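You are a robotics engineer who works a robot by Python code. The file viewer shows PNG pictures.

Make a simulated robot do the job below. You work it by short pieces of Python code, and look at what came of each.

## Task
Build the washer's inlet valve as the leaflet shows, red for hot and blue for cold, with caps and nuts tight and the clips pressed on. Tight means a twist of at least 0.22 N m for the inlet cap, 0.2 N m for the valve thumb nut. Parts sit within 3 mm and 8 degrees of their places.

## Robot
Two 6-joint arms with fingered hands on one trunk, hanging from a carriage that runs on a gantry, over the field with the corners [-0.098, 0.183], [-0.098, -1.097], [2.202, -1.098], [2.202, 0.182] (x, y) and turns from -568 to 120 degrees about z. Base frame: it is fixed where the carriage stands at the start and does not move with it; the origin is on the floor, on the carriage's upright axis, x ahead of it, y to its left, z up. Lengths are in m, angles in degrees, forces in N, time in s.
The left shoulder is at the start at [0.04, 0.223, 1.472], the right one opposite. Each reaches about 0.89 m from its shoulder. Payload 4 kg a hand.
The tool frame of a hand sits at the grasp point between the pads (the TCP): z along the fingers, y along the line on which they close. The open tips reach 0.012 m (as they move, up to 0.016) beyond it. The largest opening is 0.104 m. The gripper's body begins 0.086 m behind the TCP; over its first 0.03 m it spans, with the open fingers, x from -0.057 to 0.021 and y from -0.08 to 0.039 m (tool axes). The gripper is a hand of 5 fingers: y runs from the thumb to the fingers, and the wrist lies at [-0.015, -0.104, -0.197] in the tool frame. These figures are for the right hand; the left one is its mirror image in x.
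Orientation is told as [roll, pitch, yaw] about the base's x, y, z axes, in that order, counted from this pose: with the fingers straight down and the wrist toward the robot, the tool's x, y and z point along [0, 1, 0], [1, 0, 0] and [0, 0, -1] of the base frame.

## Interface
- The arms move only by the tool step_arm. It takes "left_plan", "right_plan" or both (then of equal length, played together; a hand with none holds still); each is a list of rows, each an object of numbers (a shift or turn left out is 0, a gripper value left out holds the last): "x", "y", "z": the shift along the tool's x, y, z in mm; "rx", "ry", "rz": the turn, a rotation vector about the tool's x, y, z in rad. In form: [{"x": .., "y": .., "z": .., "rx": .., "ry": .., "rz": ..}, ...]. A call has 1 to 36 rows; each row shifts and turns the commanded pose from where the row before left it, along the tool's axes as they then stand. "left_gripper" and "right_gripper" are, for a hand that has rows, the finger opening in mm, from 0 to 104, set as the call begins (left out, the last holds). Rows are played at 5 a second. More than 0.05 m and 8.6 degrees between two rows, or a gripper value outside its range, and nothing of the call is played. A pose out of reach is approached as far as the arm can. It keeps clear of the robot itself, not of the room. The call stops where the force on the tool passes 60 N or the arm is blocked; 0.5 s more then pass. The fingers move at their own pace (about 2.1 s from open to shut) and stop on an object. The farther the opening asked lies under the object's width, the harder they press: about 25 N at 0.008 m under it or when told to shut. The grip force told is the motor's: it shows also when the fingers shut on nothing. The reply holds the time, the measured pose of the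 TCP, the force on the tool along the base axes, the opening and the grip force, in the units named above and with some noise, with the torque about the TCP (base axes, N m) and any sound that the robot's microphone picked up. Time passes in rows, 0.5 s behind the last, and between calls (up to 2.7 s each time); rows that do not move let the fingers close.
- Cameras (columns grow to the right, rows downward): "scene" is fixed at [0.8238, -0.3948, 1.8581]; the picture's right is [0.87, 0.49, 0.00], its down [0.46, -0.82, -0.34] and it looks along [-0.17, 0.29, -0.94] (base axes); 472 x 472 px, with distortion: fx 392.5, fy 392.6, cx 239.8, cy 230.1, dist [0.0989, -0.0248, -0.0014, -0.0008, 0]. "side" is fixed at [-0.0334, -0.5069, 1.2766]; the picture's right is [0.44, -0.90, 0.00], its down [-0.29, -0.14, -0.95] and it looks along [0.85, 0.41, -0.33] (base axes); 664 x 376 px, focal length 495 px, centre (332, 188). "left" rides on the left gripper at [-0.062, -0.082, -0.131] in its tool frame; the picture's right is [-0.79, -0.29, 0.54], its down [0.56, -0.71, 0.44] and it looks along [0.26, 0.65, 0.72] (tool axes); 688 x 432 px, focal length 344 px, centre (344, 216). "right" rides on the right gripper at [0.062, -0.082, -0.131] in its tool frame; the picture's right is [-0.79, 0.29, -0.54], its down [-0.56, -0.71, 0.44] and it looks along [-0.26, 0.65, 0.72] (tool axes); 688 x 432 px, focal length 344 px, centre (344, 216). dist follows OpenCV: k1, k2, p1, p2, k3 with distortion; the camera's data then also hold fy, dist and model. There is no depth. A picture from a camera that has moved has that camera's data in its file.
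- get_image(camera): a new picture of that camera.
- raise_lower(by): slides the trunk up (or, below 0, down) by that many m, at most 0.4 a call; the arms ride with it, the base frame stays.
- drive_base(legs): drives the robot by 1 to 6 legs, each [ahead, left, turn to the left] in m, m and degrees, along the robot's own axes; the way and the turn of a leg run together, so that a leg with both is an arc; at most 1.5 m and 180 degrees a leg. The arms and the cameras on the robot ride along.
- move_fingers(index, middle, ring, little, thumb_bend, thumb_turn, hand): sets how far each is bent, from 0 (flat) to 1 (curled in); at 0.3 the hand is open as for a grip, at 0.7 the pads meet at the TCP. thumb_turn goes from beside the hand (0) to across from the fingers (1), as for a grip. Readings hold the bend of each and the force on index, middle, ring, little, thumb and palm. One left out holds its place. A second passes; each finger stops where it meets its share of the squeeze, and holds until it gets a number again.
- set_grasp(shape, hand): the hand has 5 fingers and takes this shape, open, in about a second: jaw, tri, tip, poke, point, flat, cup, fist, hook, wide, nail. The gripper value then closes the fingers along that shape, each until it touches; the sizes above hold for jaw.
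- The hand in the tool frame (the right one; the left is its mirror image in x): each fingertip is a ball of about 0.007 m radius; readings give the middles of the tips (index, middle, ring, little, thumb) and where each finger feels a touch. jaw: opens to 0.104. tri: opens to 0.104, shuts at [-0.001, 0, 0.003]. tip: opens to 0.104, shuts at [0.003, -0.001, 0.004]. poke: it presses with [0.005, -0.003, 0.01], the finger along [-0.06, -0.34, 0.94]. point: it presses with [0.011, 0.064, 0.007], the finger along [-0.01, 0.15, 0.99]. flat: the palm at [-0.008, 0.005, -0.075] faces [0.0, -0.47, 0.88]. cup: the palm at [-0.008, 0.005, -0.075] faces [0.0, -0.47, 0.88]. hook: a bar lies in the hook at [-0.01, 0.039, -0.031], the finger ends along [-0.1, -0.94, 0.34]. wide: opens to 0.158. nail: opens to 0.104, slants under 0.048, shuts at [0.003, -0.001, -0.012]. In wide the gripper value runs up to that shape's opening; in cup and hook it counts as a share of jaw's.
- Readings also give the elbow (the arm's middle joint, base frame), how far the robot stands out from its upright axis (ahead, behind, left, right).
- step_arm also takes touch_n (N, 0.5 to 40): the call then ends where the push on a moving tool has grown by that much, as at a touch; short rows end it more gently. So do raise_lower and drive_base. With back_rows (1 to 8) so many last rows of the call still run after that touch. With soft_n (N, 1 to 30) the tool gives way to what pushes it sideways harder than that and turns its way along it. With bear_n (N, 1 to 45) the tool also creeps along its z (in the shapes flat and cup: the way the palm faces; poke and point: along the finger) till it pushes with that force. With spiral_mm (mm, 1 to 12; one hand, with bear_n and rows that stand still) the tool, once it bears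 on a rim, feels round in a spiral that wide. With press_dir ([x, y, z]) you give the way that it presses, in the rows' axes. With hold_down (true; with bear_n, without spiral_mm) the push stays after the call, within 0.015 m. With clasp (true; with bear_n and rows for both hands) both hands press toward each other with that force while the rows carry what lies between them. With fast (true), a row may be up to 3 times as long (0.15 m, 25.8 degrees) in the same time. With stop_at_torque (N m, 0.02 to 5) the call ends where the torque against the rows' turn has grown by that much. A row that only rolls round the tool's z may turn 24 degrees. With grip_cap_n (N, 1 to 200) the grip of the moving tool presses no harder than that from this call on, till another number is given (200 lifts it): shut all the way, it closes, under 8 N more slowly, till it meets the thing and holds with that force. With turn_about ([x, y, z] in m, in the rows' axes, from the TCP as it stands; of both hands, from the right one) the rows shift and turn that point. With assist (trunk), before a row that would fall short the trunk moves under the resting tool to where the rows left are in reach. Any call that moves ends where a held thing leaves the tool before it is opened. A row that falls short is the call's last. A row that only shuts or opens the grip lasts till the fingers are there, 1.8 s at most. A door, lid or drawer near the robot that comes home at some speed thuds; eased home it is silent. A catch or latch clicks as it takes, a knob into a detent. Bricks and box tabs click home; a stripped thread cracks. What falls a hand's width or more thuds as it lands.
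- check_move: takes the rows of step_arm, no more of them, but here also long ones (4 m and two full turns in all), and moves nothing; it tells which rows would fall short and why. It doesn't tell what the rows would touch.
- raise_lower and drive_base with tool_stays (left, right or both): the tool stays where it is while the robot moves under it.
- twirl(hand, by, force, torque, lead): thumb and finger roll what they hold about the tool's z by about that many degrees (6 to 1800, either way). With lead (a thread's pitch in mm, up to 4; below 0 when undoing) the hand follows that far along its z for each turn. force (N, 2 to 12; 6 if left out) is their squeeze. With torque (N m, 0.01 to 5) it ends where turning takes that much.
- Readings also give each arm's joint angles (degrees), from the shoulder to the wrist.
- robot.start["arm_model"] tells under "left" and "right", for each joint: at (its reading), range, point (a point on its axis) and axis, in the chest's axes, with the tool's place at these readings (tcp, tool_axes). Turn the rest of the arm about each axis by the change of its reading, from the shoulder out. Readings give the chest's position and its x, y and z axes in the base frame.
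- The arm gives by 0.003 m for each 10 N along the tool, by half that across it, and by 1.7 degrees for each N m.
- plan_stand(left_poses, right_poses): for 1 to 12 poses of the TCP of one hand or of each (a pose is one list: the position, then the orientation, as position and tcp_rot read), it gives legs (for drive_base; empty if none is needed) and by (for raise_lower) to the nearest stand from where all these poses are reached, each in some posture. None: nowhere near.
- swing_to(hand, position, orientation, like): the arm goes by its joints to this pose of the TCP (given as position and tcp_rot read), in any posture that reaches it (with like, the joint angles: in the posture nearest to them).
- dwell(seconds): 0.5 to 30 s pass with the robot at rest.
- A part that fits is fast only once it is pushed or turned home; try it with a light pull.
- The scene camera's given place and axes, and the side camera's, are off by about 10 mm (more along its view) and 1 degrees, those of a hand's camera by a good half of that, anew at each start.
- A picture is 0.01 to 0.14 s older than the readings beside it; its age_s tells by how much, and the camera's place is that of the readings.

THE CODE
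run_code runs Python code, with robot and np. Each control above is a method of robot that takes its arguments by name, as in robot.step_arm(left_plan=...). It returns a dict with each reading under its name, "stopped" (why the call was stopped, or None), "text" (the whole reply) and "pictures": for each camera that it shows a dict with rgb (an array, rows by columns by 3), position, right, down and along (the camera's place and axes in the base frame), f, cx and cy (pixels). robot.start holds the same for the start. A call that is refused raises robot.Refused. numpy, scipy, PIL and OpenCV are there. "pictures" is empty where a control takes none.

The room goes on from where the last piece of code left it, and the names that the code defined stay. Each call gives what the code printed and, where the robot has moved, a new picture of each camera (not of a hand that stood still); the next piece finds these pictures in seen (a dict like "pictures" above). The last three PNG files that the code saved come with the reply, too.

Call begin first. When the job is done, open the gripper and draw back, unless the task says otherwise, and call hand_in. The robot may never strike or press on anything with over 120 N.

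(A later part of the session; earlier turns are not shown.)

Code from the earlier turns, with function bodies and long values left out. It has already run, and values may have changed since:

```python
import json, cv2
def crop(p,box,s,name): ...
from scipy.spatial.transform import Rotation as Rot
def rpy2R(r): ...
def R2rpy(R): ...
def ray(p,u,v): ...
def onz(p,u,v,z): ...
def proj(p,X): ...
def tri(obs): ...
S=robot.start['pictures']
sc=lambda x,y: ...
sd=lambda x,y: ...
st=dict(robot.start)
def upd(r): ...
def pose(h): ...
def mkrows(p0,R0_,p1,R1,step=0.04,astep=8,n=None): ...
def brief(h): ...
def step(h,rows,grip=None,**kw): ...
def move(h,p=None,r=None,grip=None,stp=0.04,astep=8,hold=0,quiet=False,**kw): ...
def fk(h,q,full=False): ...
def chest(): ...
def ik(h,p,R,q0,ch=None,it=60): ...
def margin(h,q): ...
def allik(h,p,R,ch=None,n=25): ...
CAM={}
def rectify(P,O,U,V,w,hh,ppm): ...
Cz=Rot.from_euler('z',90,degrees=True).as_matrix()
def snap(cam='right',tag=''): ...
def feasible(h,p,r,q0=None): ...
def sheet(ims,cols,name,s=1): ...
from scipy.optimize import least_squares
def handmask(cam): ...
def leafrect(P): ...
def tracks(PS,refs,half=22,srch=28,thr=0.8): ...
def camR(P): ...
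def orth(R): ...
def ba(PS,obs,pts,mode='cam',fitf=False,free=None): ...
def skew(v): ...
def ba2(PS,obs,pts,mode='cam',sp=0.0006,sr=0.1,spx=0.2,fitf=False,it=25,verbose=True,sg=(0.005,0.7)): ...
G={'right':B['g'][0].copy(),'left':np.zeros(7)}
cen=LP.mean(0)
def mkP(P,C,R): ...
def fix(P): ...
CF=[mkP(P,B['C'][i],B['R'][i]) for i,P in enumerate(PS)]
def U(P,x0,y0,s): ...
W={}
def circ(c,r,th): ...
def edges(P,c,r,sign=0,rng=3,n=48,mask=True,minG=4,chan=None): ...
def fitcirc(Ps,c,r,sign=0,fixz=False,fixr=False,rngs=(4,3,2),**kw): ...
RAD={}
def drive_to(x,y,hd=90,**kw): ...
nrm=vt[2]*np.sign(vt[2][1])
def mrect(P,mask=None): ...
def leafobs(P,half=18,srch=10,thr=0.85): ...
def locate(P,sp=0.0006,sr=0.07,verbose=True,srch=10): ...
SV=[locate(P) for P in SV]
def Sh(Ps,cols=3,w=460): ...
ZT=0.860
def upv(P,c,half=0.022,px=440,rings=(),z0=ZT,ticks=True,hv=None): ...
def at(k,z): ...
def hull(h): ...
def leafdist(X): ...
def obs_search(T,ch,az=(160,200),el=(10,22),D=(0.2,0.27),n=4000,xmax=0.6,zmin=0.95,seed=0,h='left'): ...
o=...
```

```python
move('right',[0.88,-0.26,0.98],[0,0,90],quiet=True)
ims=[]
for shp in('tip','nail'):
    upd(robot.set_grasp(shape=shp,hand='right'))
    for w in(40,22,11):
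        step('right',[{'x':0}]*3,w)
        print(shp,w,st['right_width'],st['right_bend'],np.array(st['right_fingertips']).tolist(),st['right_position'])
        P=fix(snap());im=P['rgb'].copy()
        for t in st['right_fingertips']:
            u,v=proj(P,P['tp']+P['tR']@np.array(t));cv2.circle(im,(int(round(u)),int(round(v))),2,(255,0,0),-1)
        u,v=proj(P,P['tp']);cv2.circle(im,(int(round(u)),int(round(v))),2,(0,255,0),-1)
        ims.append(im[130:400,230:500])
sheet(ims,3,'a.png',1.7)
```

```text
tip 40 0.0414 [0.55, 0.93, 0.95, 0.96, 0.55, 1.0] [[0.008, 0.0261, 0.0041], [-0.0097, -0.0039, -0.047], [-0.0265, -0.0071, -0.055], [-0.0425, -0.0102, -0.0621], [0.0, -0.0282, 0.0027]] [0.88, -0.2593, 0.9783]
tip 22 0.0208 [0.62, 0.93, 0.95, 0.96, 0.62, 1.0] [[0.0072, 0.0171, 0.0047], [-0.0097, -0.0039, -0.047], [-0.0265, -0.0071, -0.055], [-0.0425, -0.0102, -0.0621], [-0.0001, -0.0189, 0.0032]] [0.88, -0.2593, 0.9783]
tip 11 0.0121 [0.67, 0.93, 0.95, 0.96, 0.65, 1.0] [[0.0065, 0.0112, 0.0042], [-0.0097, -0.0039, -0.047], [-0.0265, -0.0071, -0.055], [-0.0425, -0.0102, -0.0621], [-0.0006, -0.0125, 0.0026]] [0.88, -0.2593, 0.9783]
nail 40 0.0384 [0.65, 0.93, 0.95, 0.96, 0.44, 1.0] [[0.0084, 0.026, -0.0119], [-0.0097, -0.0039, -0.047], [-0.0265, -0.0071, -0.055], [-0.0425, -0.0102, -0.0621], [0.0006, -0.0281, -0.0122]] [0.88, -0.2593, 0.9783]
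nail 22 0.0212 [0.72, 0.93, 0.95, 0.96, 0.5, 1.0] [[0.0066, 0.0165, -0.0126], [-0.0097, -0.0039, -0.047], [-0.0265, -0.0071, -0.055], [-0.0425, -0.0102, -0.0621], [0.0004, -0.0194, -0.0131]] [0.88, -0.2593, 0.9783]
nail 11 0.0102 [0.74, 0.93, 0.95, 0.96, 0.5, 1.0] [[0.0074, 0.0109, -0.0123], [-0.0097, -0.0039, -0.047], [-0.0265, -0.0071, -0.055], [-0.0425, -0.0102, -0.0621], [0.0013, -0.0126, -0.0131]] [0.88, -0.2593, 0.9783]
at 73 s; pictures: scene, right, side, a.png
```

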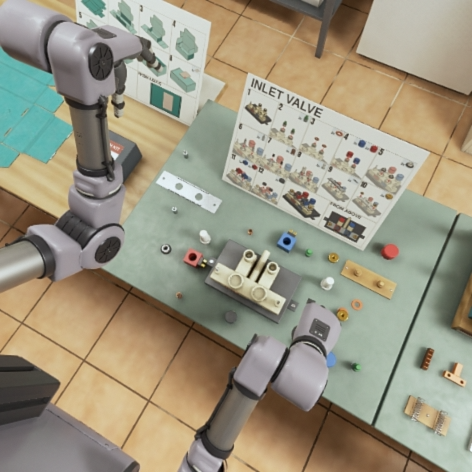

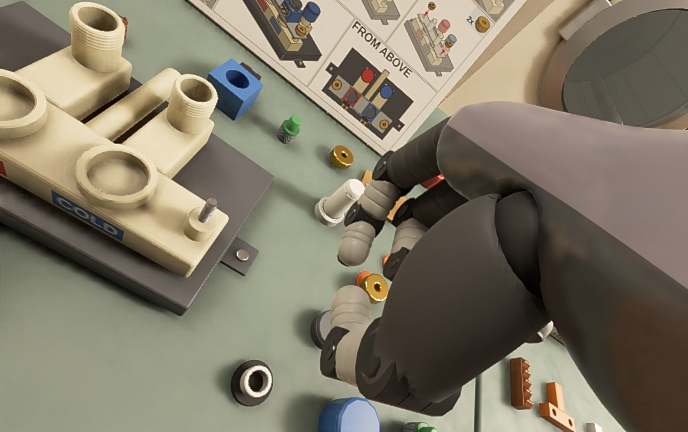

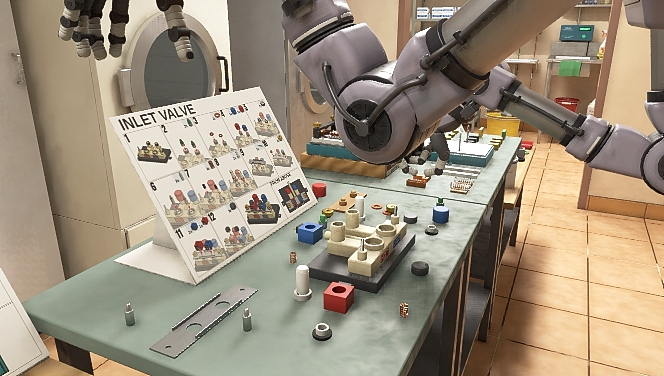

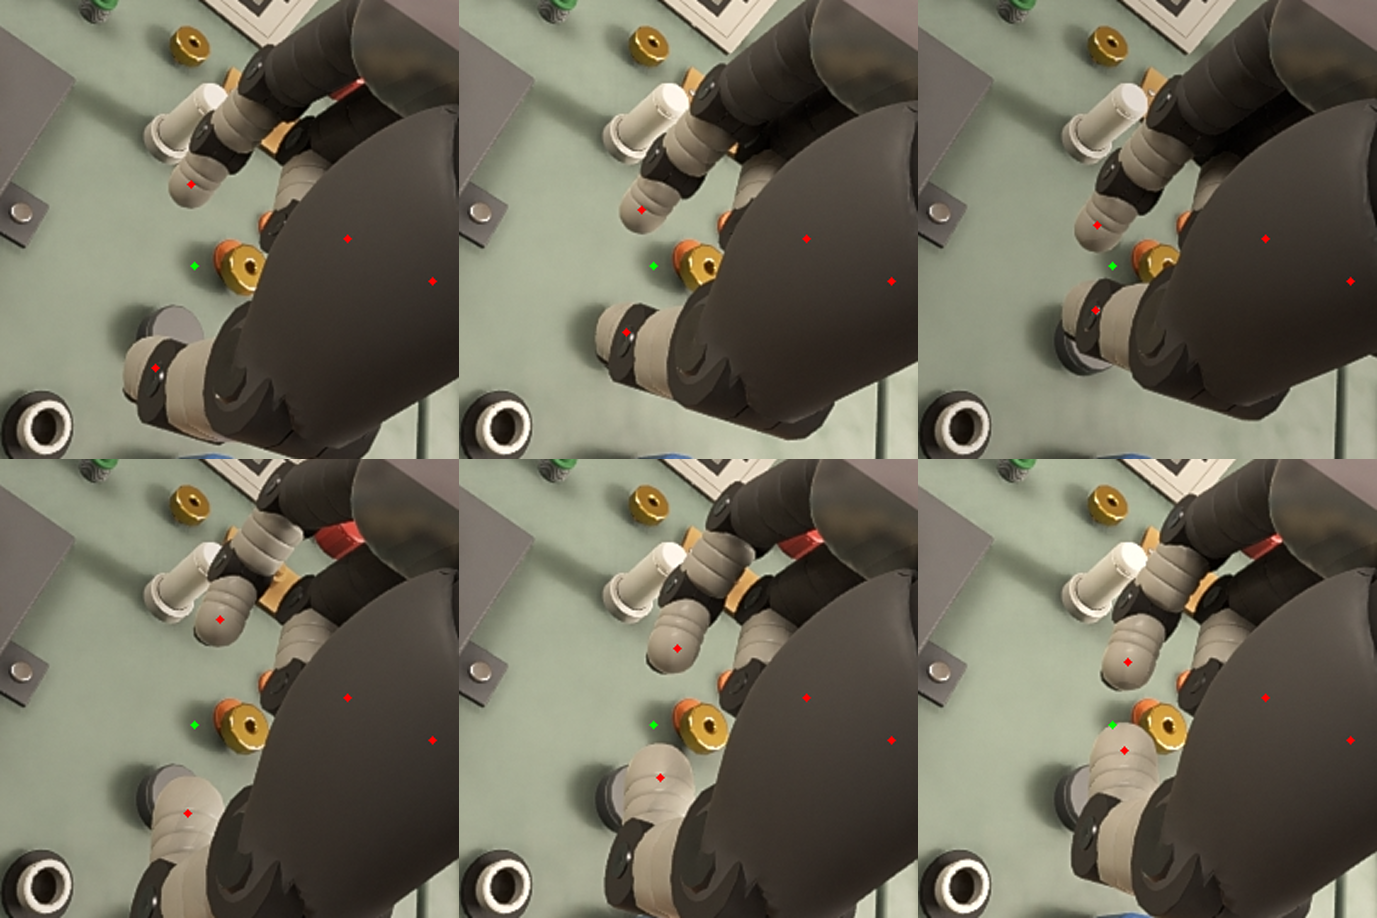

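```python
CT={h:(CAM[h][0]+CAM[h][1]@G[h][:3],CAM[h][1]@Rot.from_rotvec(G[h][3:6]).as_matrix()) for h in CAM}
def tool(P):
    R=orth(camR(P))@CT[P['cam']][1].T;return P['position']-R@CT[P['cam']][0],R
cur={}
def look(h='right',loc=True,verbose=False):
    P=fix(snap(h))
    if loc: P=locate(P,verbose=verbose)
    cur[h]=(st['t'],*tool(P));return P
def now(h='right'):
    if h in cur and cur[h][0]==st['t']: return cur[h][1],cur[h][2]
    return pose(h)
def go(p=None,r=None,h='right',grip=None,stp=0.04,astep=8,hold=2,quiet=True,**kw):
    p0,Ra=now(h)
    p1=p0 if p is None else np.array(p,float)
    R1=Ra if r is None else (np.array(r) if np.ndim(r)==2 else rpy2R(r))
    rows=mkrows(p0,Ra,p1,R1,stp,astep)+[{'x':0}]*hold
    while rows:
        res=step(h,rows[:36],grip,**kw);rows=rows[36:]
        if res['stopped']: break
    if not quiet or res['stopped']: brief(h)
    return res
def rel(d,h='right',**kw): return go(now(h)[0]+np.array(d,float)/1000,h=h,**kw)
def extra(r):
    skip=('left_','right_','t:','trunk travel','robot x','stands out','chest ')
    print(' | '.join(l for l in r['text'].split('\n') if not l.startswith(skip)))
for k,z,r,sg in[('strA',16,.009,0),('strB',16,.009,0),('nutA',12,.012,0),('nutB',15,.012,0),('wshA',3,.012,0),('capR',26,.017,0),('clipB',15,.014,0),('capB',26,.017,0),('tubeB',50,.0085,0)]:
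    c,rr,e,n=fitcirc(SV+[CF[3],CF[4]],at(k,z),r,sg);print(k,c,round(rr*1000,2),round(e,2),n)
upd(robot.set_grasp(shape='tip',hand='right'))
go([0.875,-0.20,0.895],[0,0,90],grip=12)
P=look(verbose=True);print(now())
r=rel([0,0,-30],touch_n=1.5,stp=0.002,hold=0,quiet=False);extra(r);print(st['right_fingertips'])
P=look(verbose=True);print(now())
rel([0,0,60])
```

```text
strA [ 0.8187 -0.0739  0.8763] 9.06 0.27 6
strB [ 1.0312 -0.2682  0.8779] 9.12 0.25 2
nutA [ 0.8791 -0.055   0.8731] 12.45 0.22 8
nutB [ 0.9574 -0.1771  0.8777] 12.19 0.48 6
wshA [ 0.9787 -0.1337  0.8626] 12.55 0.25 7
capR [0.9951 0.0248 0.8853] 17.19 0.18 7
clipB [ 0.9334 -0.228   0.8728] 14.09 0.32 4
capB [ 0.9669 -0.2854  0.8878] 17.13 0.45 4
tubeB [ 0.893  -0.125   0.9113] 8.3 0.3 8
loc n 18 d [ 0.18 -0.49 -0.19] [-0.02 -0.03 -0.01] res 0.07
(array([ 0.8742, -0.2005,  0.8961]), array([[-1.    , -0.0014, -0.0009],
       [-0.0014,  1.    ,  0.0011],
       [ 0.0009,  0.0011, -1.    ]]))
right t 78.7 p [0.8749, -0.1996, 0.8719] r [0.1, 0.0, 90.1] F [-0.3, -0.4, 0.1] T [-0.03, -0.05, 0.01] w 0.0123 g 0.0 ff [0.1, 0.0, 0.0, 0.0, 0.4, 0.0] stop stopped in row 14 (right hand): the force on the tool changed by as much as was asked; the commanded pose now lies on the row's line, as far along as the tool got
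right joints allow a turn about the tool's z of: [20.0, -120.0] | stopped in row 14 (right hand): the force on the tool changed by as much as was asked; the commanded pose now lies on the row's line, as far along as the tool got
[[0.0068, 0.0126, 0.0044], [-0.0097, -0.0039, -0.047], [-0.0265, -0.0071, -0.055], [-0.0415, -0.0103, -0.0615], [0.0003, -0.0143, 0.0036]]
loc n 9 d [-0.09 -0.17  0.1 ] [ 0.   -0.01  0.  ] res 0.05
(array([ 0.874 , -0.1996,  0.8724]), array([[-1.    , -0.0013, -0.0013],
       [-0.0013,  1.    ,  0.001 ],
       [ 0.0013,  0.001 , -1.    ]]))
at 80 s; pictures: scene, right, side
```

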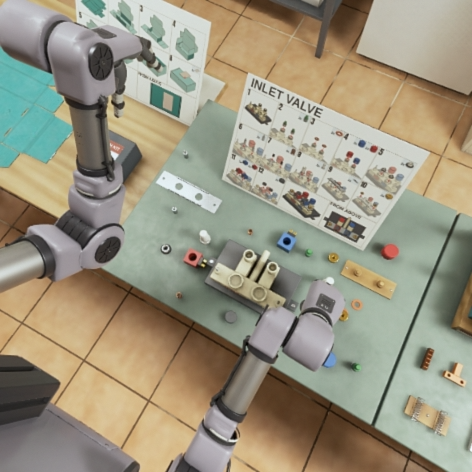

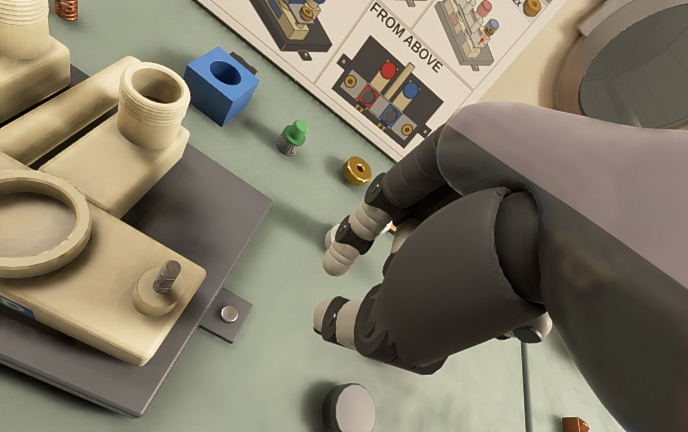

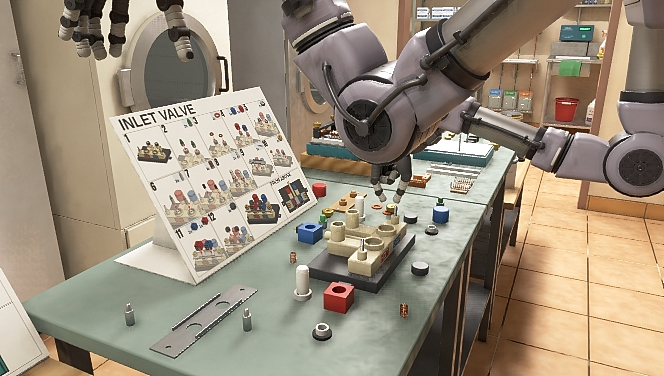

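```python
go([0.86,-0.27,0.99],[0,0,90],quiet=True)
drive_to(0.50,-0.63)
P=look()
Ps=snap('side')
p,R=now();uv=proj(Ps,p);print(uv,p)
u,v=uv.astype(int);crop(Ps,(u-70,max(0,v-110),u+70,v+30),7,'a.png')
```

```text
base [0.5031, -0.6313, 1.4147] None
[405.8504 197.2263] [ 0.7423 -0.2703  0.9833]
at 83 s; pictures: scene, right, left, side, a.png
```

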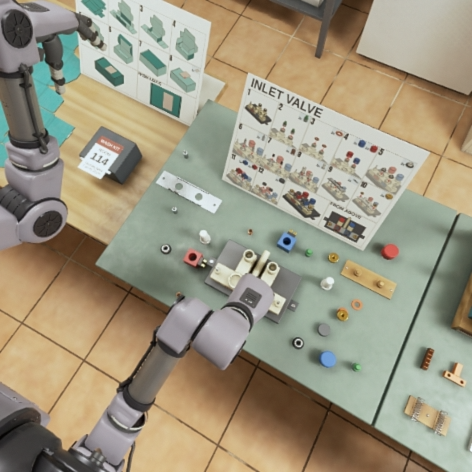

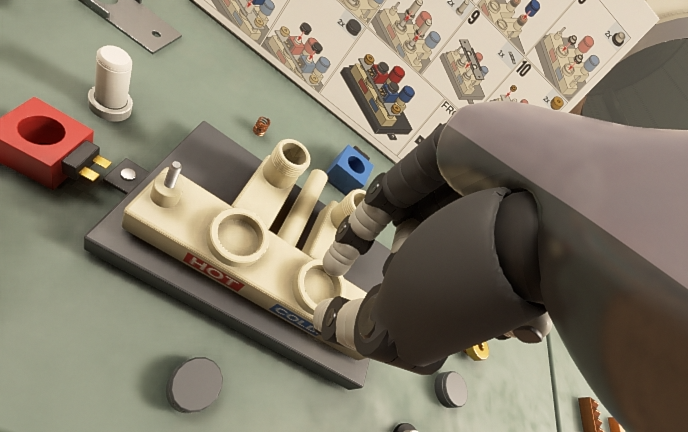

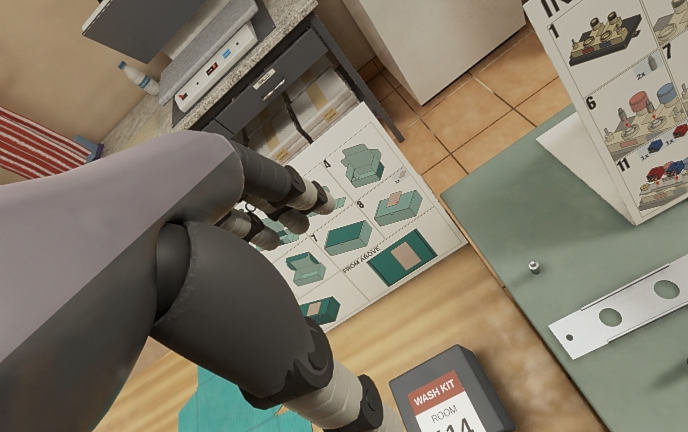

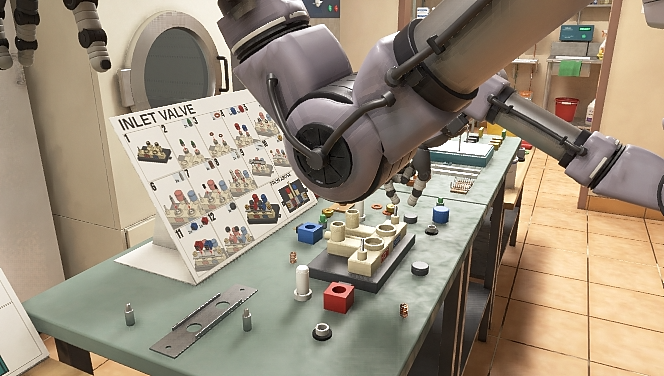

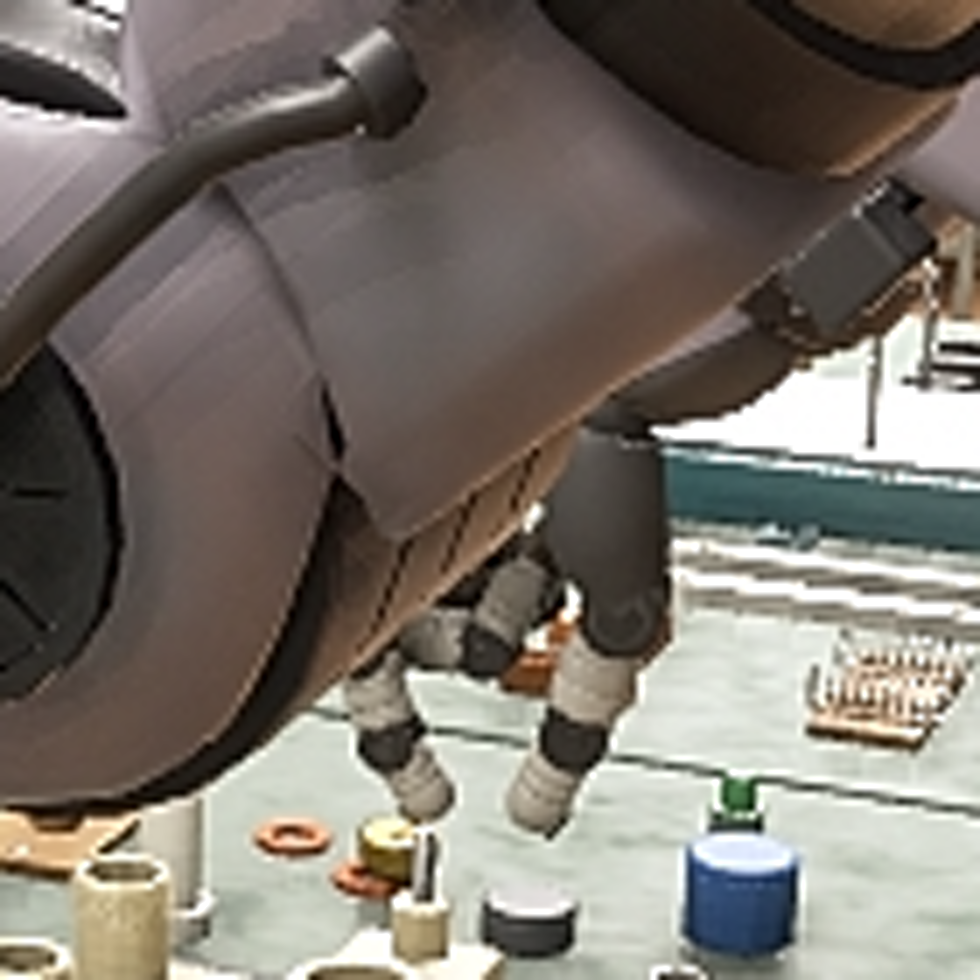

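```python
print(st['right_joint angles'],st['right_position'])
c,C=chest();q=[85,8,0,75,0,-70,0]
p,R,pts_,_=fk('left',q,True);print(c+C@p,R2rpy(C@R),c+pts_@C.T)
r=upd(robot.swing_to(hand='left',position=(c+C@p).tolist(),orientation=R2rpy(C@R).tolist(),like=q));brief('left');print(st['left_joint angles'])
```

```text
[-16.7, -10.9, 0.0, 132.4, -6.8, -78.1, -7.2] [0.7429, -0.2706, 0.9834]
[0.1387 0.0953 1.6608] [  1.1619 -53.0502  97.0631] [[ 0.3507 -0.5914  1.4147]
 [ 0.2801 -0.5914  1.4147]
 [ 0.2657 -0.4896  1.4059]
 [ 0.232  -0.2493  1.4152]
 [ 0.2244 -0.1876  1.4979]
 [ 0.1549 -0.125   1.6961]
 [ 0.1472 -0.0705  1.6961]]
left t 85.3 p [0.1394, 0.0945, 1.6611] r [1.2, -52.8, 96.8] F [-0.8, 0.4, -0.1] T [-0.01, 0.0, 0.03] w 0.1039 g 0.1 ff [0.0, 0.1, 0.0, 0.0, 0.0, 0.1] stop None
[85.1, 7.7, 0.0, 75.0, -0.3, -70.2, -0.1]
at 85 s; pictures: scene, left, side
```

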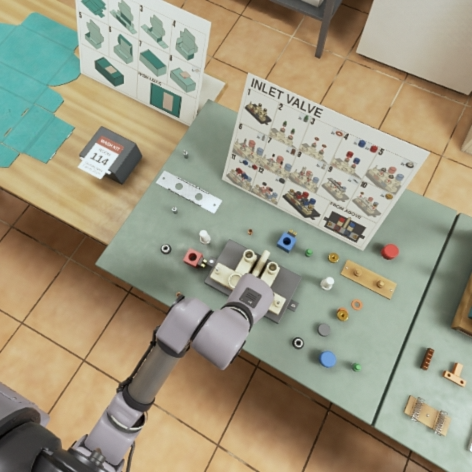

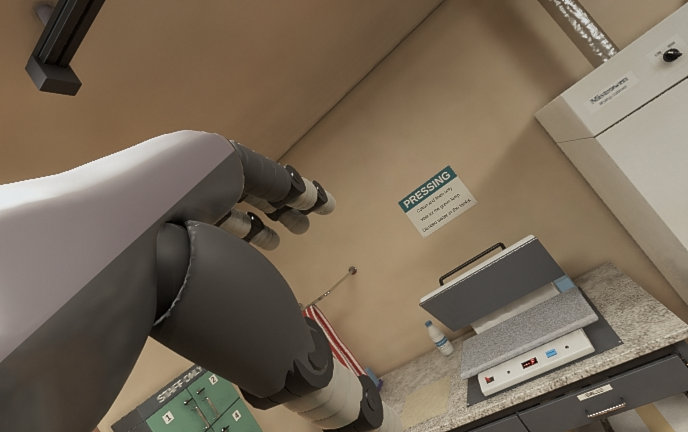

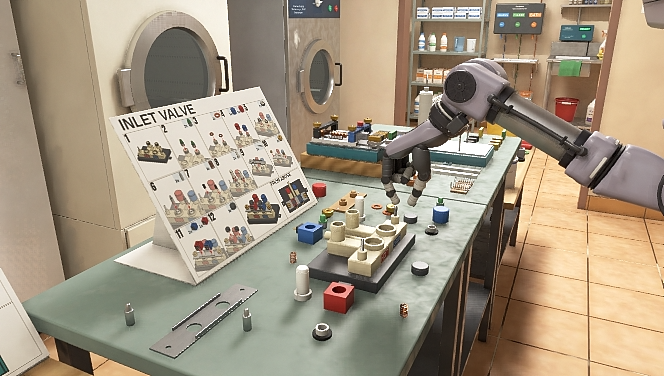

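```python
Ps=snap('side')
def step(h,rows,grip=None,**kw):
    a={h+'_plan':rows}
    if grip is not None: a[h+'_gripper']=grip
    r=upd(robot.step_arm(**a,**kw))
    for l in r['text'].split('\n'):
        if any(w in l for w in('short','sound','click','thud','crack','heard','reach')): print('NOTE',l)
    return r
W['strA']=np.array([0.8187,-0.0739,0.886]);W['strB']=np.array([1.0312,-0.2682,0.886]);W['nutA']=np.array([0.8791,-0.055,0.873]);W['nutB']=np.array([0.9574,-0.1771,0.876]);W['wshA']=np.array([0.9787,-0.1337,0.8626]);W['capR']=np.array([0.9951,0.0248,0.886]);W['capB']=np.array([0.9669,-0.2854,0.886]);W['clipB']=np.array([0.9334,-0.228,0.8728]);W['tubeB']=np.array([0.893,-0.125,0.9113])
b=U(None,100,80,3)
cor={'studL':(788,478),'studR':(887,378),'inL':(712,431),'inR':(757,395),'seatL':(824,484),'seatR':(857,444),'coilB':(631,440),'wshA':(829,379),'capR':(657,314),'capB':(1023,387),'tubeB':(779,352),'strA':(668,406),'clipB':(932,409)}
X=np.array([W[k] for k in cor]);uv=np.array([b(*v)[1:] for v in cor.values()])
def pnp(P,X,uv,sp=0.01,sr=1.0,w=1.0):
    C=P['position'];R=orth(camR(P))
    def Q(x):
        q=dict(P);q['position']=C+x[:3]*sp;q['right'],q['down'],q['along']=(Rot.from_rotvec(x[3:]*np.radians(sr)).as_matrix()@R).T;return q
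    s=least_squares(lambda x:np.r_[((proj(Q(x),X)-uv)*w).ravel()/0.4,x],np.zeros(6),loss='soft_l1')
    print('pnp',s.x[:3]*sp*1000,s.x[3:]*sr,np.median(np.linalg.norm(proj(Q(s.x),X)-uv,axis=1)));return Q(s.x)
SD=pnp(Ps,X,uv)
hm=handmask
def handmask(cam):
    return hm(cam) if cam in('left','right') else np.full({'side':(376,664),'scene':(472,472)}[cam],255,np.uint8)
Xl,uvl=leafobs(SD,half=24,srch=20,thr=0.6);print(len(Xl))
SD=pnp(Ps,np.r_[X,Xl],np.r_[uv,uvl],w=np.r_[np.ones(len(X)),0.4*np.ones(len(Xl))][:,None]);print((proj(SD,X)-uv).round(1).tolist())
def side(n=3):
    Q=dict(SD);Q['rgb']=np.mean([robot.get_image(camera='side')['pictures']['side']['rgb'] for i in range(n)],0).astype(np.uint8);return Q
Q=side()
sheet([upv(Q,at('nutB',8),.03),upv(Q,at('strA',12),.03),upv(Q,W['inL']-[0,0,.015],.03,rings=[(W['inL'],.0125)]),upv(Q,W['seatL'],.03,rings=[(W['seatL'],.0145)]),upv(Q,W['studL']-[0,0,.015],.03),upv(Q,at('nutA',8),.03)],3,'a.png')
```

```text
pnp [2.5255 2.0016 2.4706] [-0.3413  0.0269 -0.197 ] 0.39714452961140223
220
pnp [3.7913 0.9551 1.865 ] [-0.1329  0.0915 -0.1978] 0.0708334062175496
[[-0.2, -0.7], [0.0, -0.4], [0.6, 0.3], [0.2, 0.0], [-1.4, 0.4], [0.4, 0.1], [-0.2, 0.0], [0.4, -0.2], [0.1, 0.2], [0.1, 0.0], [-0.3, 0.1], [-0.2, 0.9], [-0.3, -0.8]]
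at 85 s; pictures: a.png
```

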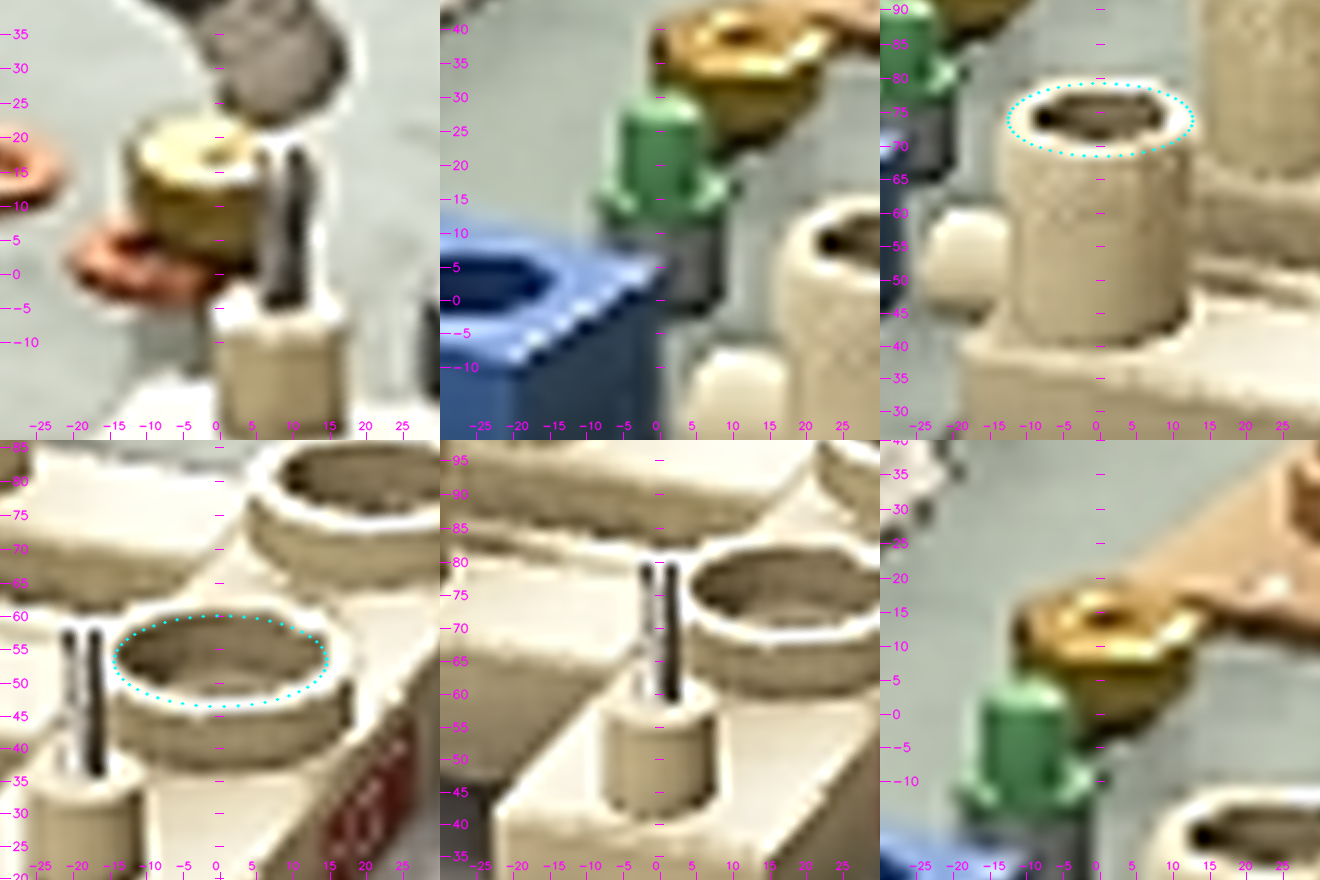

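```python
PIN=np.array([0.0032,-0.0008,0.0036])
def gop(X,r=None,off=None,**kw):
    R=now()[1] if r is None else (rpy2R(r) if np.ndim(r)==1 else r)
    return go(np.array(X)-R@(PIN if off is None else off),R,**kw)
def pt(off=None):
    p,R=now();return p+R@(PIN if off is None else off)
def settle(X,r,off=None,tol=0.0004,n=3,**kw):
    for i in range(n):
        P=look();e=np.array(X)-pt(off)
        R=rpy2R(r) if np.ndim(r)==1 else r
        ea=np.degrees(Rot.from_matrix(R@now()[1].T).magnitude())
        if np.linalg.norm(e)<tol and ea<0.3: break
        gop(X,r,off,**kw)
    else: P=look()
    print('settled err mm',((pt(off)-X)*1000).round(2),'rpy',R2rpy(now()[1]).round(2));return P
def tips(): 
    t=np.array(st['right_fingertips']);return t[0],t[4]
Y90=[0,0,90]
X=at('strA',23.5)
gop(X+[0,0,.10],Y90,grip=22)
gop(X+[0,0,.025],Y90);P=settle(X+[0,0,.025],Y90)
print(fitcirc([P],at('strA',16.3),.009,fixz=True))
P0=P
gop(X,Y90,touch_n=2,stp=0.01);P=settle(X,Y90)
sheet([upv(P0,at('strA',20),.03,rings=[(at('strA',16.3),.009)]),upv(P,at('strA',20),.03,rings=[(at('strA',16.3),.009)]),upv(side(),at('strA',20),.03)],3,'a.png');brief('right');print(tips())
```

```text
settled err mm [ 0.15  0.08 -0.53] rpy [ 0.02 -0.11 90.24]
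(array([ 0.8185, -0.0741,  0.8763]), np.float64(0.008811768077598087), 0.39083446940857236, 1)
settled err mm [-0.05 -0.34 -0.03] rpy [ 0.04  0.01 89.73]
right t 93.6 p [0.823, -0.0738, 0.8867] r [0.1, 0.1, 89.6] F [0.3, 0.3, -0.1] T [0.0, 0.0, 0.03] w 0.0194 g 0.1 ff [0.0, 0.0, 0.0, 0.0, 0.0, 0.0] stop None
(array([0.0068, 0.017 , 0.0052]), array([-0.0011, -0.0188,  0.0033]))
at 94 s; pictures: scene, right, side, a.png
```

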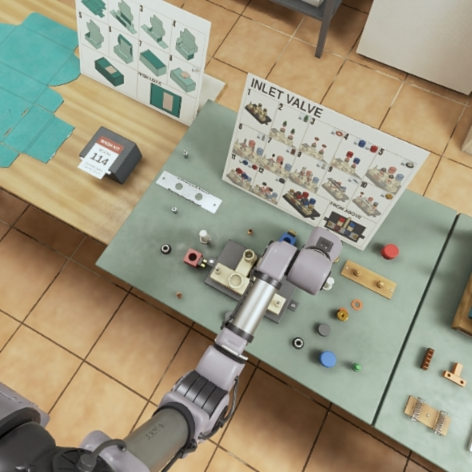

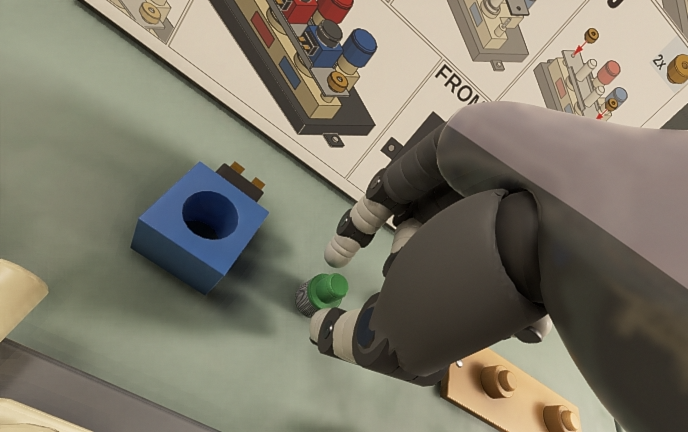

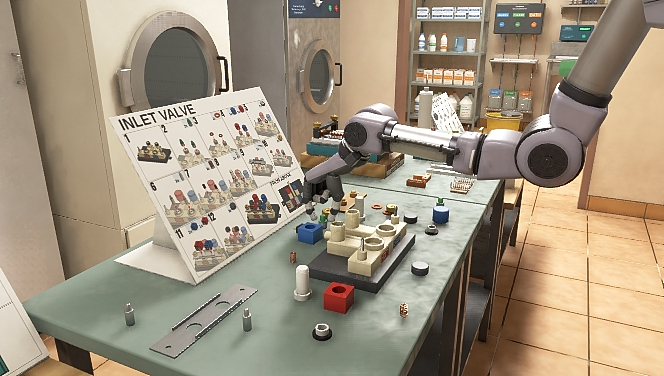

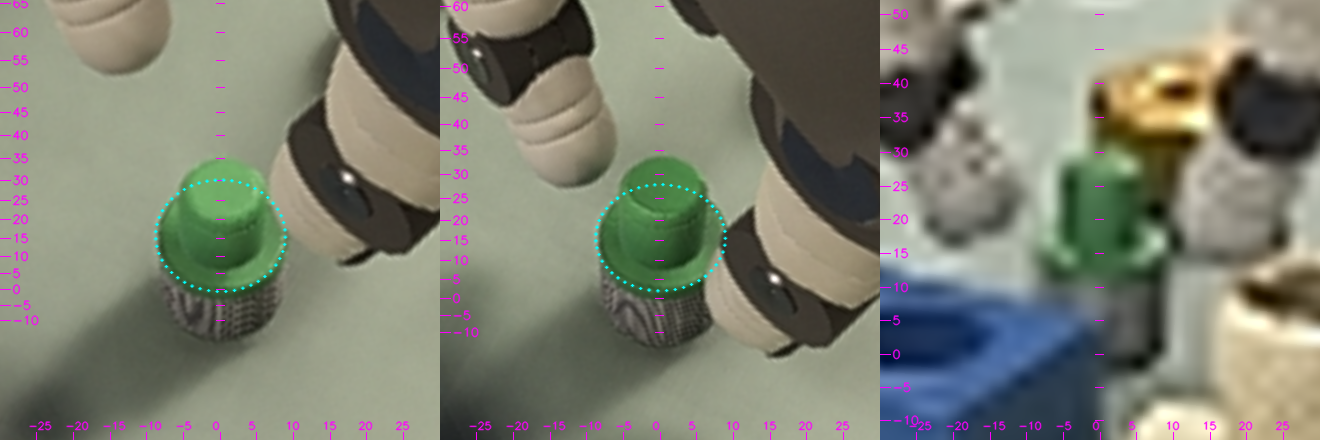

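```python
def hold(n=3,grip=None,h='right',**kw): return step(h,[{'x':0}]*n,grip,**kw)
def ringsT(off,prof,axis=None):
    p,R=now();c=p+R@off
    return [(c+[0,0,dz/1000],r/1000) for dz,r in prof]
def show(c,rings=(),half=.03,name='a.png',P=None,pre=()):
    P=P or look();sheet(list(pre)+[upv(P,c,half,rings=rings),upv(side(),c,half,rings=rings)],3,name);return P
rel([0,0,1])
r=hold(6,0,grip_cap_n=7);brief('right');print(tips());print([l for l in r['text'].split('\n') if 'touch' in l])
P=look();p,R=now();c,rr,e,n=fitcirc([P],at('strA',16.3),.009,fixz=True,fixr=True,mask=False,rngs=(2,2));print(c,e)
OFF=R.T@(np.r_[c[:2],ZT]-p);print('OFF',OFF)
STR=[(0,8.8),(16.3,9),(28,5.3)]
i0=upv(P,at('strA',20),.03,rings=ringsT(OFF,STR))
rel([0,0,30],stp=0.008);P=look();brief('right')
show(pt(OFF)+[0,0,.02],ringsT(OFF,STR),P=P,pre=[i0]);
```

```text
right t 96.5 p [0.822, -0.075, 0.8876] r [0.1, 0.1, 89.6] F [0.2, -0.5, 0.4] T [0.01, 0.01, -0.01] w 0.0056 g 6.7 ff [7.5, 0.0, 0.0, 0.0, 7.2, 0.1] stop None
(array([0.0066, 0.0091, 0.0042]), array([-0.0012, -0.0109,  0.0024]))
['right_touch: [[0.0051, 0.005, 0.0049], -, -, -, [0.0002, -0.0059, 0.0033]]']
[ 0.8188 -0.0749  0.8763] 0.39426113832049814
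OFF [ 0.0029 -0.0015  0.028 ]
right t 97.8 p [0.8216, -0.0742, 0.9181] r [0.1, 0.1, 89.6] F [-0.3, -0.5, 0.0] T [-0.02, 0.01, 0.01] w 0.0056 g 6.6 ff [7.3, 0.0, 0.0, 0.0, 7.3, 0.0] stop None
at 98 s; pictures: scene, right, side, a.png
```

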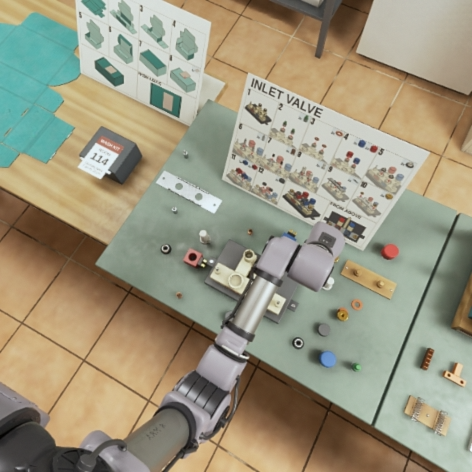

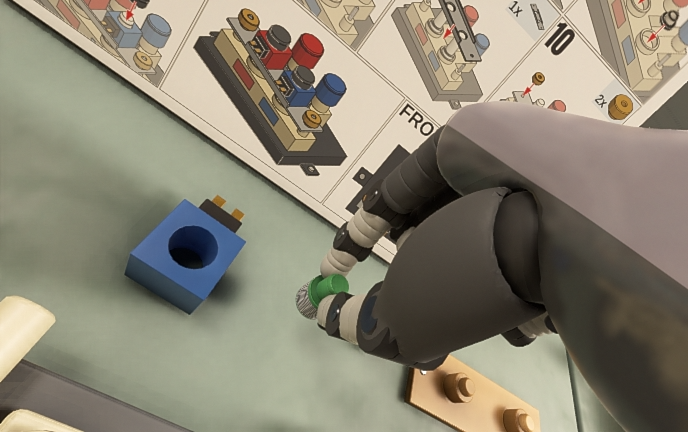

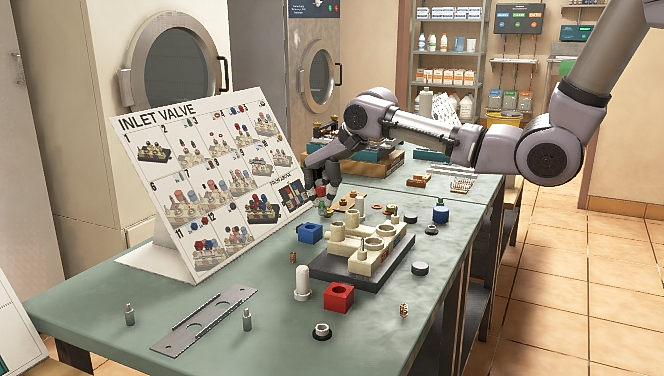

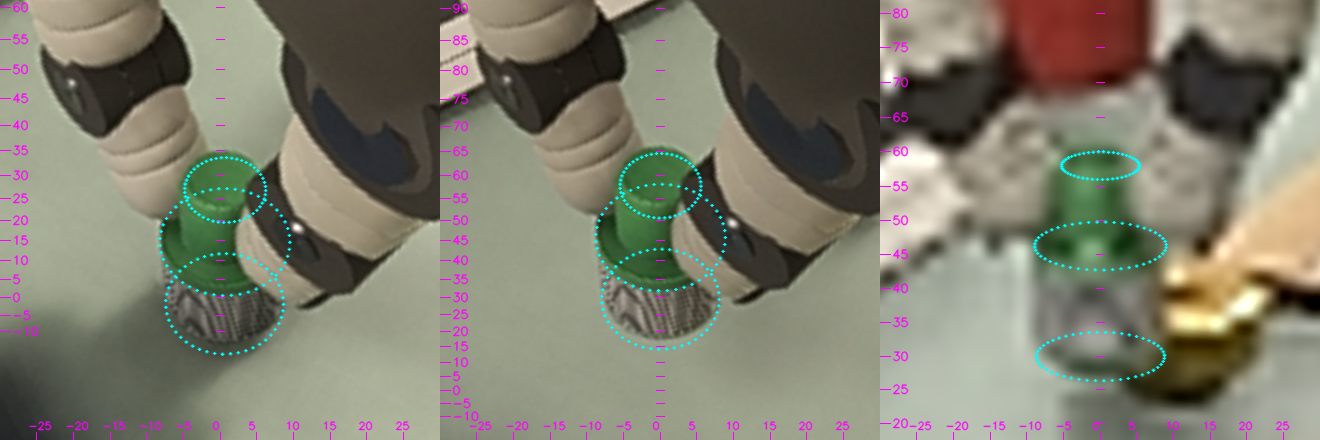

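```python
_hm=hm('right').copy();cv2.fillPoly(_hm,[np.array([(285,275),(318,245),(335,205),(375,160),(440,110),(440,400),(330,365),(288,325)])],0)
def handmask(cam):
    return _hm if cam=='right' else hm(cam) if cam=='left' else np.full({'side':(376,664),'scene':(472,472)}[cam],255,np.uint8)
CIRCS={'inL':(W['inL'],RAD['inL'],1),'inR':(W['inR'],RAD['inR'],1),'seatL':(W['seatL'],RAD['seatL'],1),'seatR':(W['seatR'],RAD['seatR'],1),'screwR':(W['screwR'],RAD['screwR'],0)}
def locate(P,sp=0.0006,sr=0.07,verbose=True,srch=10):
    X,uv=leafobs(P,srch=srch)
    C=P['position'];R=orth(camR(P));x=np.zeros(6)
    def Q(x): return mkP(P,C+x[:3]*sp,Rot.from_rotvec(x[3:]*np.radians(sr)).as_matrix()@R)
    rob=lambda r:np.sign(r)*np.sqrt(np.log1p(r*r))
    D=[]
    for it in range(2):
        if it==1:
            D=[(c,r,*edges(Q(x),c,r,sg,2.5,minG=6)) for c,r,sg in CIRCS.values() if (c-C)@R[:,2]>0.05];D=[d for d in D if len(d[2])>14]
        def f(x):
            q=Q(x);out=[x]
            if len(X)>3: out.append(rob((proj(q,X)-uv).ravel()/0.3))
            for c,r,th,E,nr in D: out.append(0.7*rob(((proj(q,circ(c,r,th))-E)*nr).sum(1)/0.4))
            return np.concatenate(out)
        x=least_squares(f,x).x
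    if verbose: print('loc n',len(X),len(D),'d',(x[:3]*sp*1000).round(2),(x[3:]*sr).round(2))
    return Q(x)
OFF=np.array([0.0029,-0.0011,0.0277])
T=W['inL'].copy()
rel([0,0,70]);gop(T+[0,0,.03],Y90,OFF);P0=look(verbose=True);print(fitcirc([P0],T,RAD['inL'],1,fixz=True,fixr=True,mask=False)[0]-T)
i0=upv(P0,T+[0,0,.02],.03,rings=ringsT(OFF,STR)+[(T,RAD['inL'])])
gop(T+[0,0,.003],Y90,OFF,stp=0.01);P=settle(T+[0,0,.003],Y90,OFF,tol=0.0003)
show(T+[0,0,.01],ringsT(OFF,STR)+[(T,RAD['inL'])],P=P,pre=[i0]);brief('right')
```

```text
NOTE right hand out of reach, approached as far as the arm can: row 4 (row 4: the arm would meet the robot's body; short by 0.029 m and 0.0 degrees)
loc n 63 1 d [-0.78  0.13  0.35] [ 0.07 -0.12 -0.02]
[0.     0.0001 0.    ]
NOTE right hand out of reach, approached as far as the arm can: row 1 (row 1: the arm would meet the robot's body; short by 0.007 m and 0.0 degrees)
NOTE right hand out of reach, approached as far as the arm can: row 1 (row 1: the arm would meet the robot's body; short by 0.04 m and 0.0 degrees)
NOTE right hand out of reach, approached as far as the arm can: row 1 (row 1: the arm would meet the robot's body; short by 0.04 m and 0.0 degrees)
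NOTE right hand out of reach, approached as far as the arm can: row 1 (row 1: the arm would meet the robot's body; short by 0.041 m and 0.0 degrees)
settled err mm [23.7  18.43 26.34] rpy [ 0.08  0.1  90.1 ]
right t 101.2 p [0.7229, -0.1483, 0.9914] r [0.1, 0.1, 90.2] F [-0.5, -1.2, 0.8] T [0.01, -0.02, -0.02] w 0.0047 g 6.6 ff [7.2, 0.1, 0.1, 0.0, 7.2, 0.1] stop None
at 101 s; pictures: scene, right, side, a.png
```

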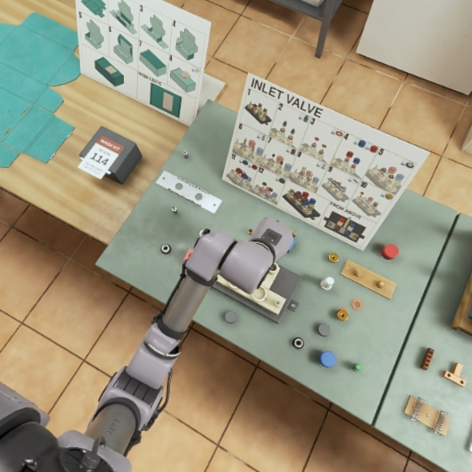

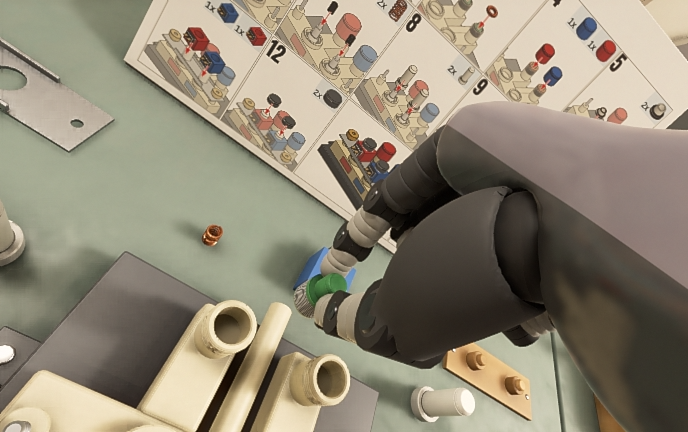

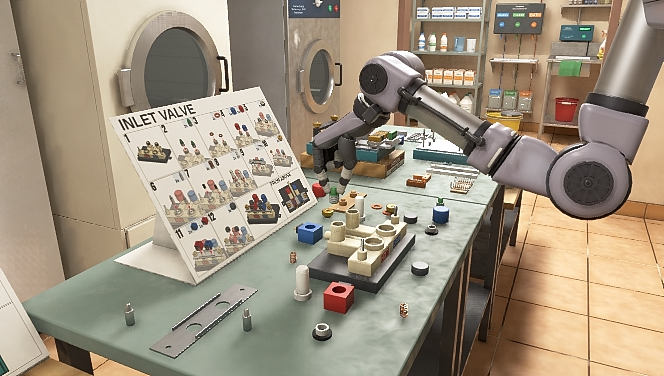

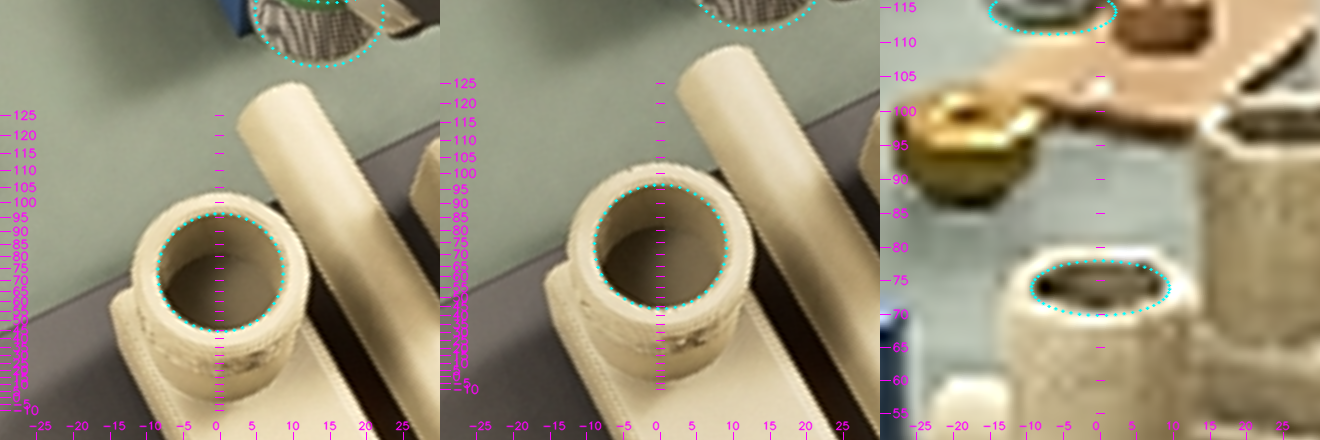

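```python
class Short(Exception): pass
def step(h,rows,grip=None,**kw):
    a={h+'_plan':rows}
    if grip is not None: a[h+'_gripper']=grip
    r=upd(robot.step_arm(**a,**kw))
    for l in r['text'].split('\n'):
        if 'out of reach' in l: raise Short(l)
        if any(w in l for w in('sound','click','thud','crack','heard')): print('NOTE',l)
    return r
for cx,cy,cz in[(0.42,-0.65,1.414),(0.40,-0.65,1.414),(0.40,-0.65,1.38)]:
    out=[]
    for k in['inL','inR','seatL','studL','studR','strB','wshA','capB','nutB','capR']:
        q,e=ik('right',W[k]+[0,0,.01],rpy2R([0,0,90]),[0,3,0,100,3,-62,0],(np.array([cx,cy,cz]),Cz))
        out.append((k,round(e*1000),round(q[1]),round(q[3]),round(q[5])))
    print(cx,cy,cz,out)
rel([20,0,10]);drive_to(0.42,-0.65);look()
gop(T+[0,0,.03],Y90,OFF);P0=look(verbose=True);print(fitcirc([P0],T,RAD['inL'],1,fixz=True,fixr=True,mask=False)[0]-T)
i0=upv(P0,T+[0,0,.02],.03,rings=ringsT(OFF,STR)+[(T,RAD['inL'])])
gop(T+[0,0,.003],Y90,OFF,stp=0.01);P=settle(T+[0,0,.003],Y90,OFF,tol=0.0003)
show(T+[0,0,.01],ringsT(OFF,STR)+[(T,RAD['inL'])],P=P,pre=[i0]);brief('right')
```

```text
0.42 -0.65 1.414 [('inL', 0, 1, 108, -72), ('inR', 0, 14, 107, -69), ('seatL', 0, 1, 116, -68), ('studL', 0, -12, 119, -73), ('studR', 0, 31, 116, -62), ('strB', 0, 58, 84, -31), ('wshA', 0, 35, 63, -47), ('capB', 0, 56, 97, -29), ('nutB', 0, 39, 80, -47), ('capR', 66, 25, 6, -38)]
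0.4 -0.65 1.414 [('inL', 0, 5, 108, -71), ('inR', 0, 18, 106, -68), ('seatL', 0, 6, 116, -67), ('studL', 0, -7, 120, -73), ('studR', 0, 36, 115, -59), ('strB', 0, 58, 80, -32), ('wshA', 0, 36, 58, -47), ('capB', 0, 58, 94, -28), ('nutB', 0, 40, 77, -46), ('capR', 80, 26, 8, -40)]
0.4 -0.65 1.38 [('inL', 0, 6, 113, -78), ('inR', 0, 20, 111, -73), ('seatL', 0, 7, 121, -74), ('studL', 0, -7, 124, -80), ('studR', 0, 41, 120, -61), ('strB', 0, 66, 86, -28), ('wshA', 0, 39, 66, -50), ('capB', 0, 68, 99, -22), ('nutB', 0, 44, 83, -48), ('capR', 68, 27, 10, -43)]
base [0.4209, -0.65, 1.4144] None
loc n 67 1 d [0.34 0.22 0.15] [-0.03  0.02  0.01]
[ 0. -0.  0.]
settled err mm [0.35 0.58 0.13] rpy [-0.21 -0.35 90.06]
right t 107.2 p [0.6986, -0.1659, 0.9653] r [-0.2, -0.3, 90.2] F [0.1, -1.3, 0.0] T [0.01, 0.0, 0.01] w 0.0043 g 7.1 ff [7.5, 0.1, 0.0, 0.0, 7.2, 0.0] stop None
at 107 s; pictures: scene, right, left, side, a.png
```

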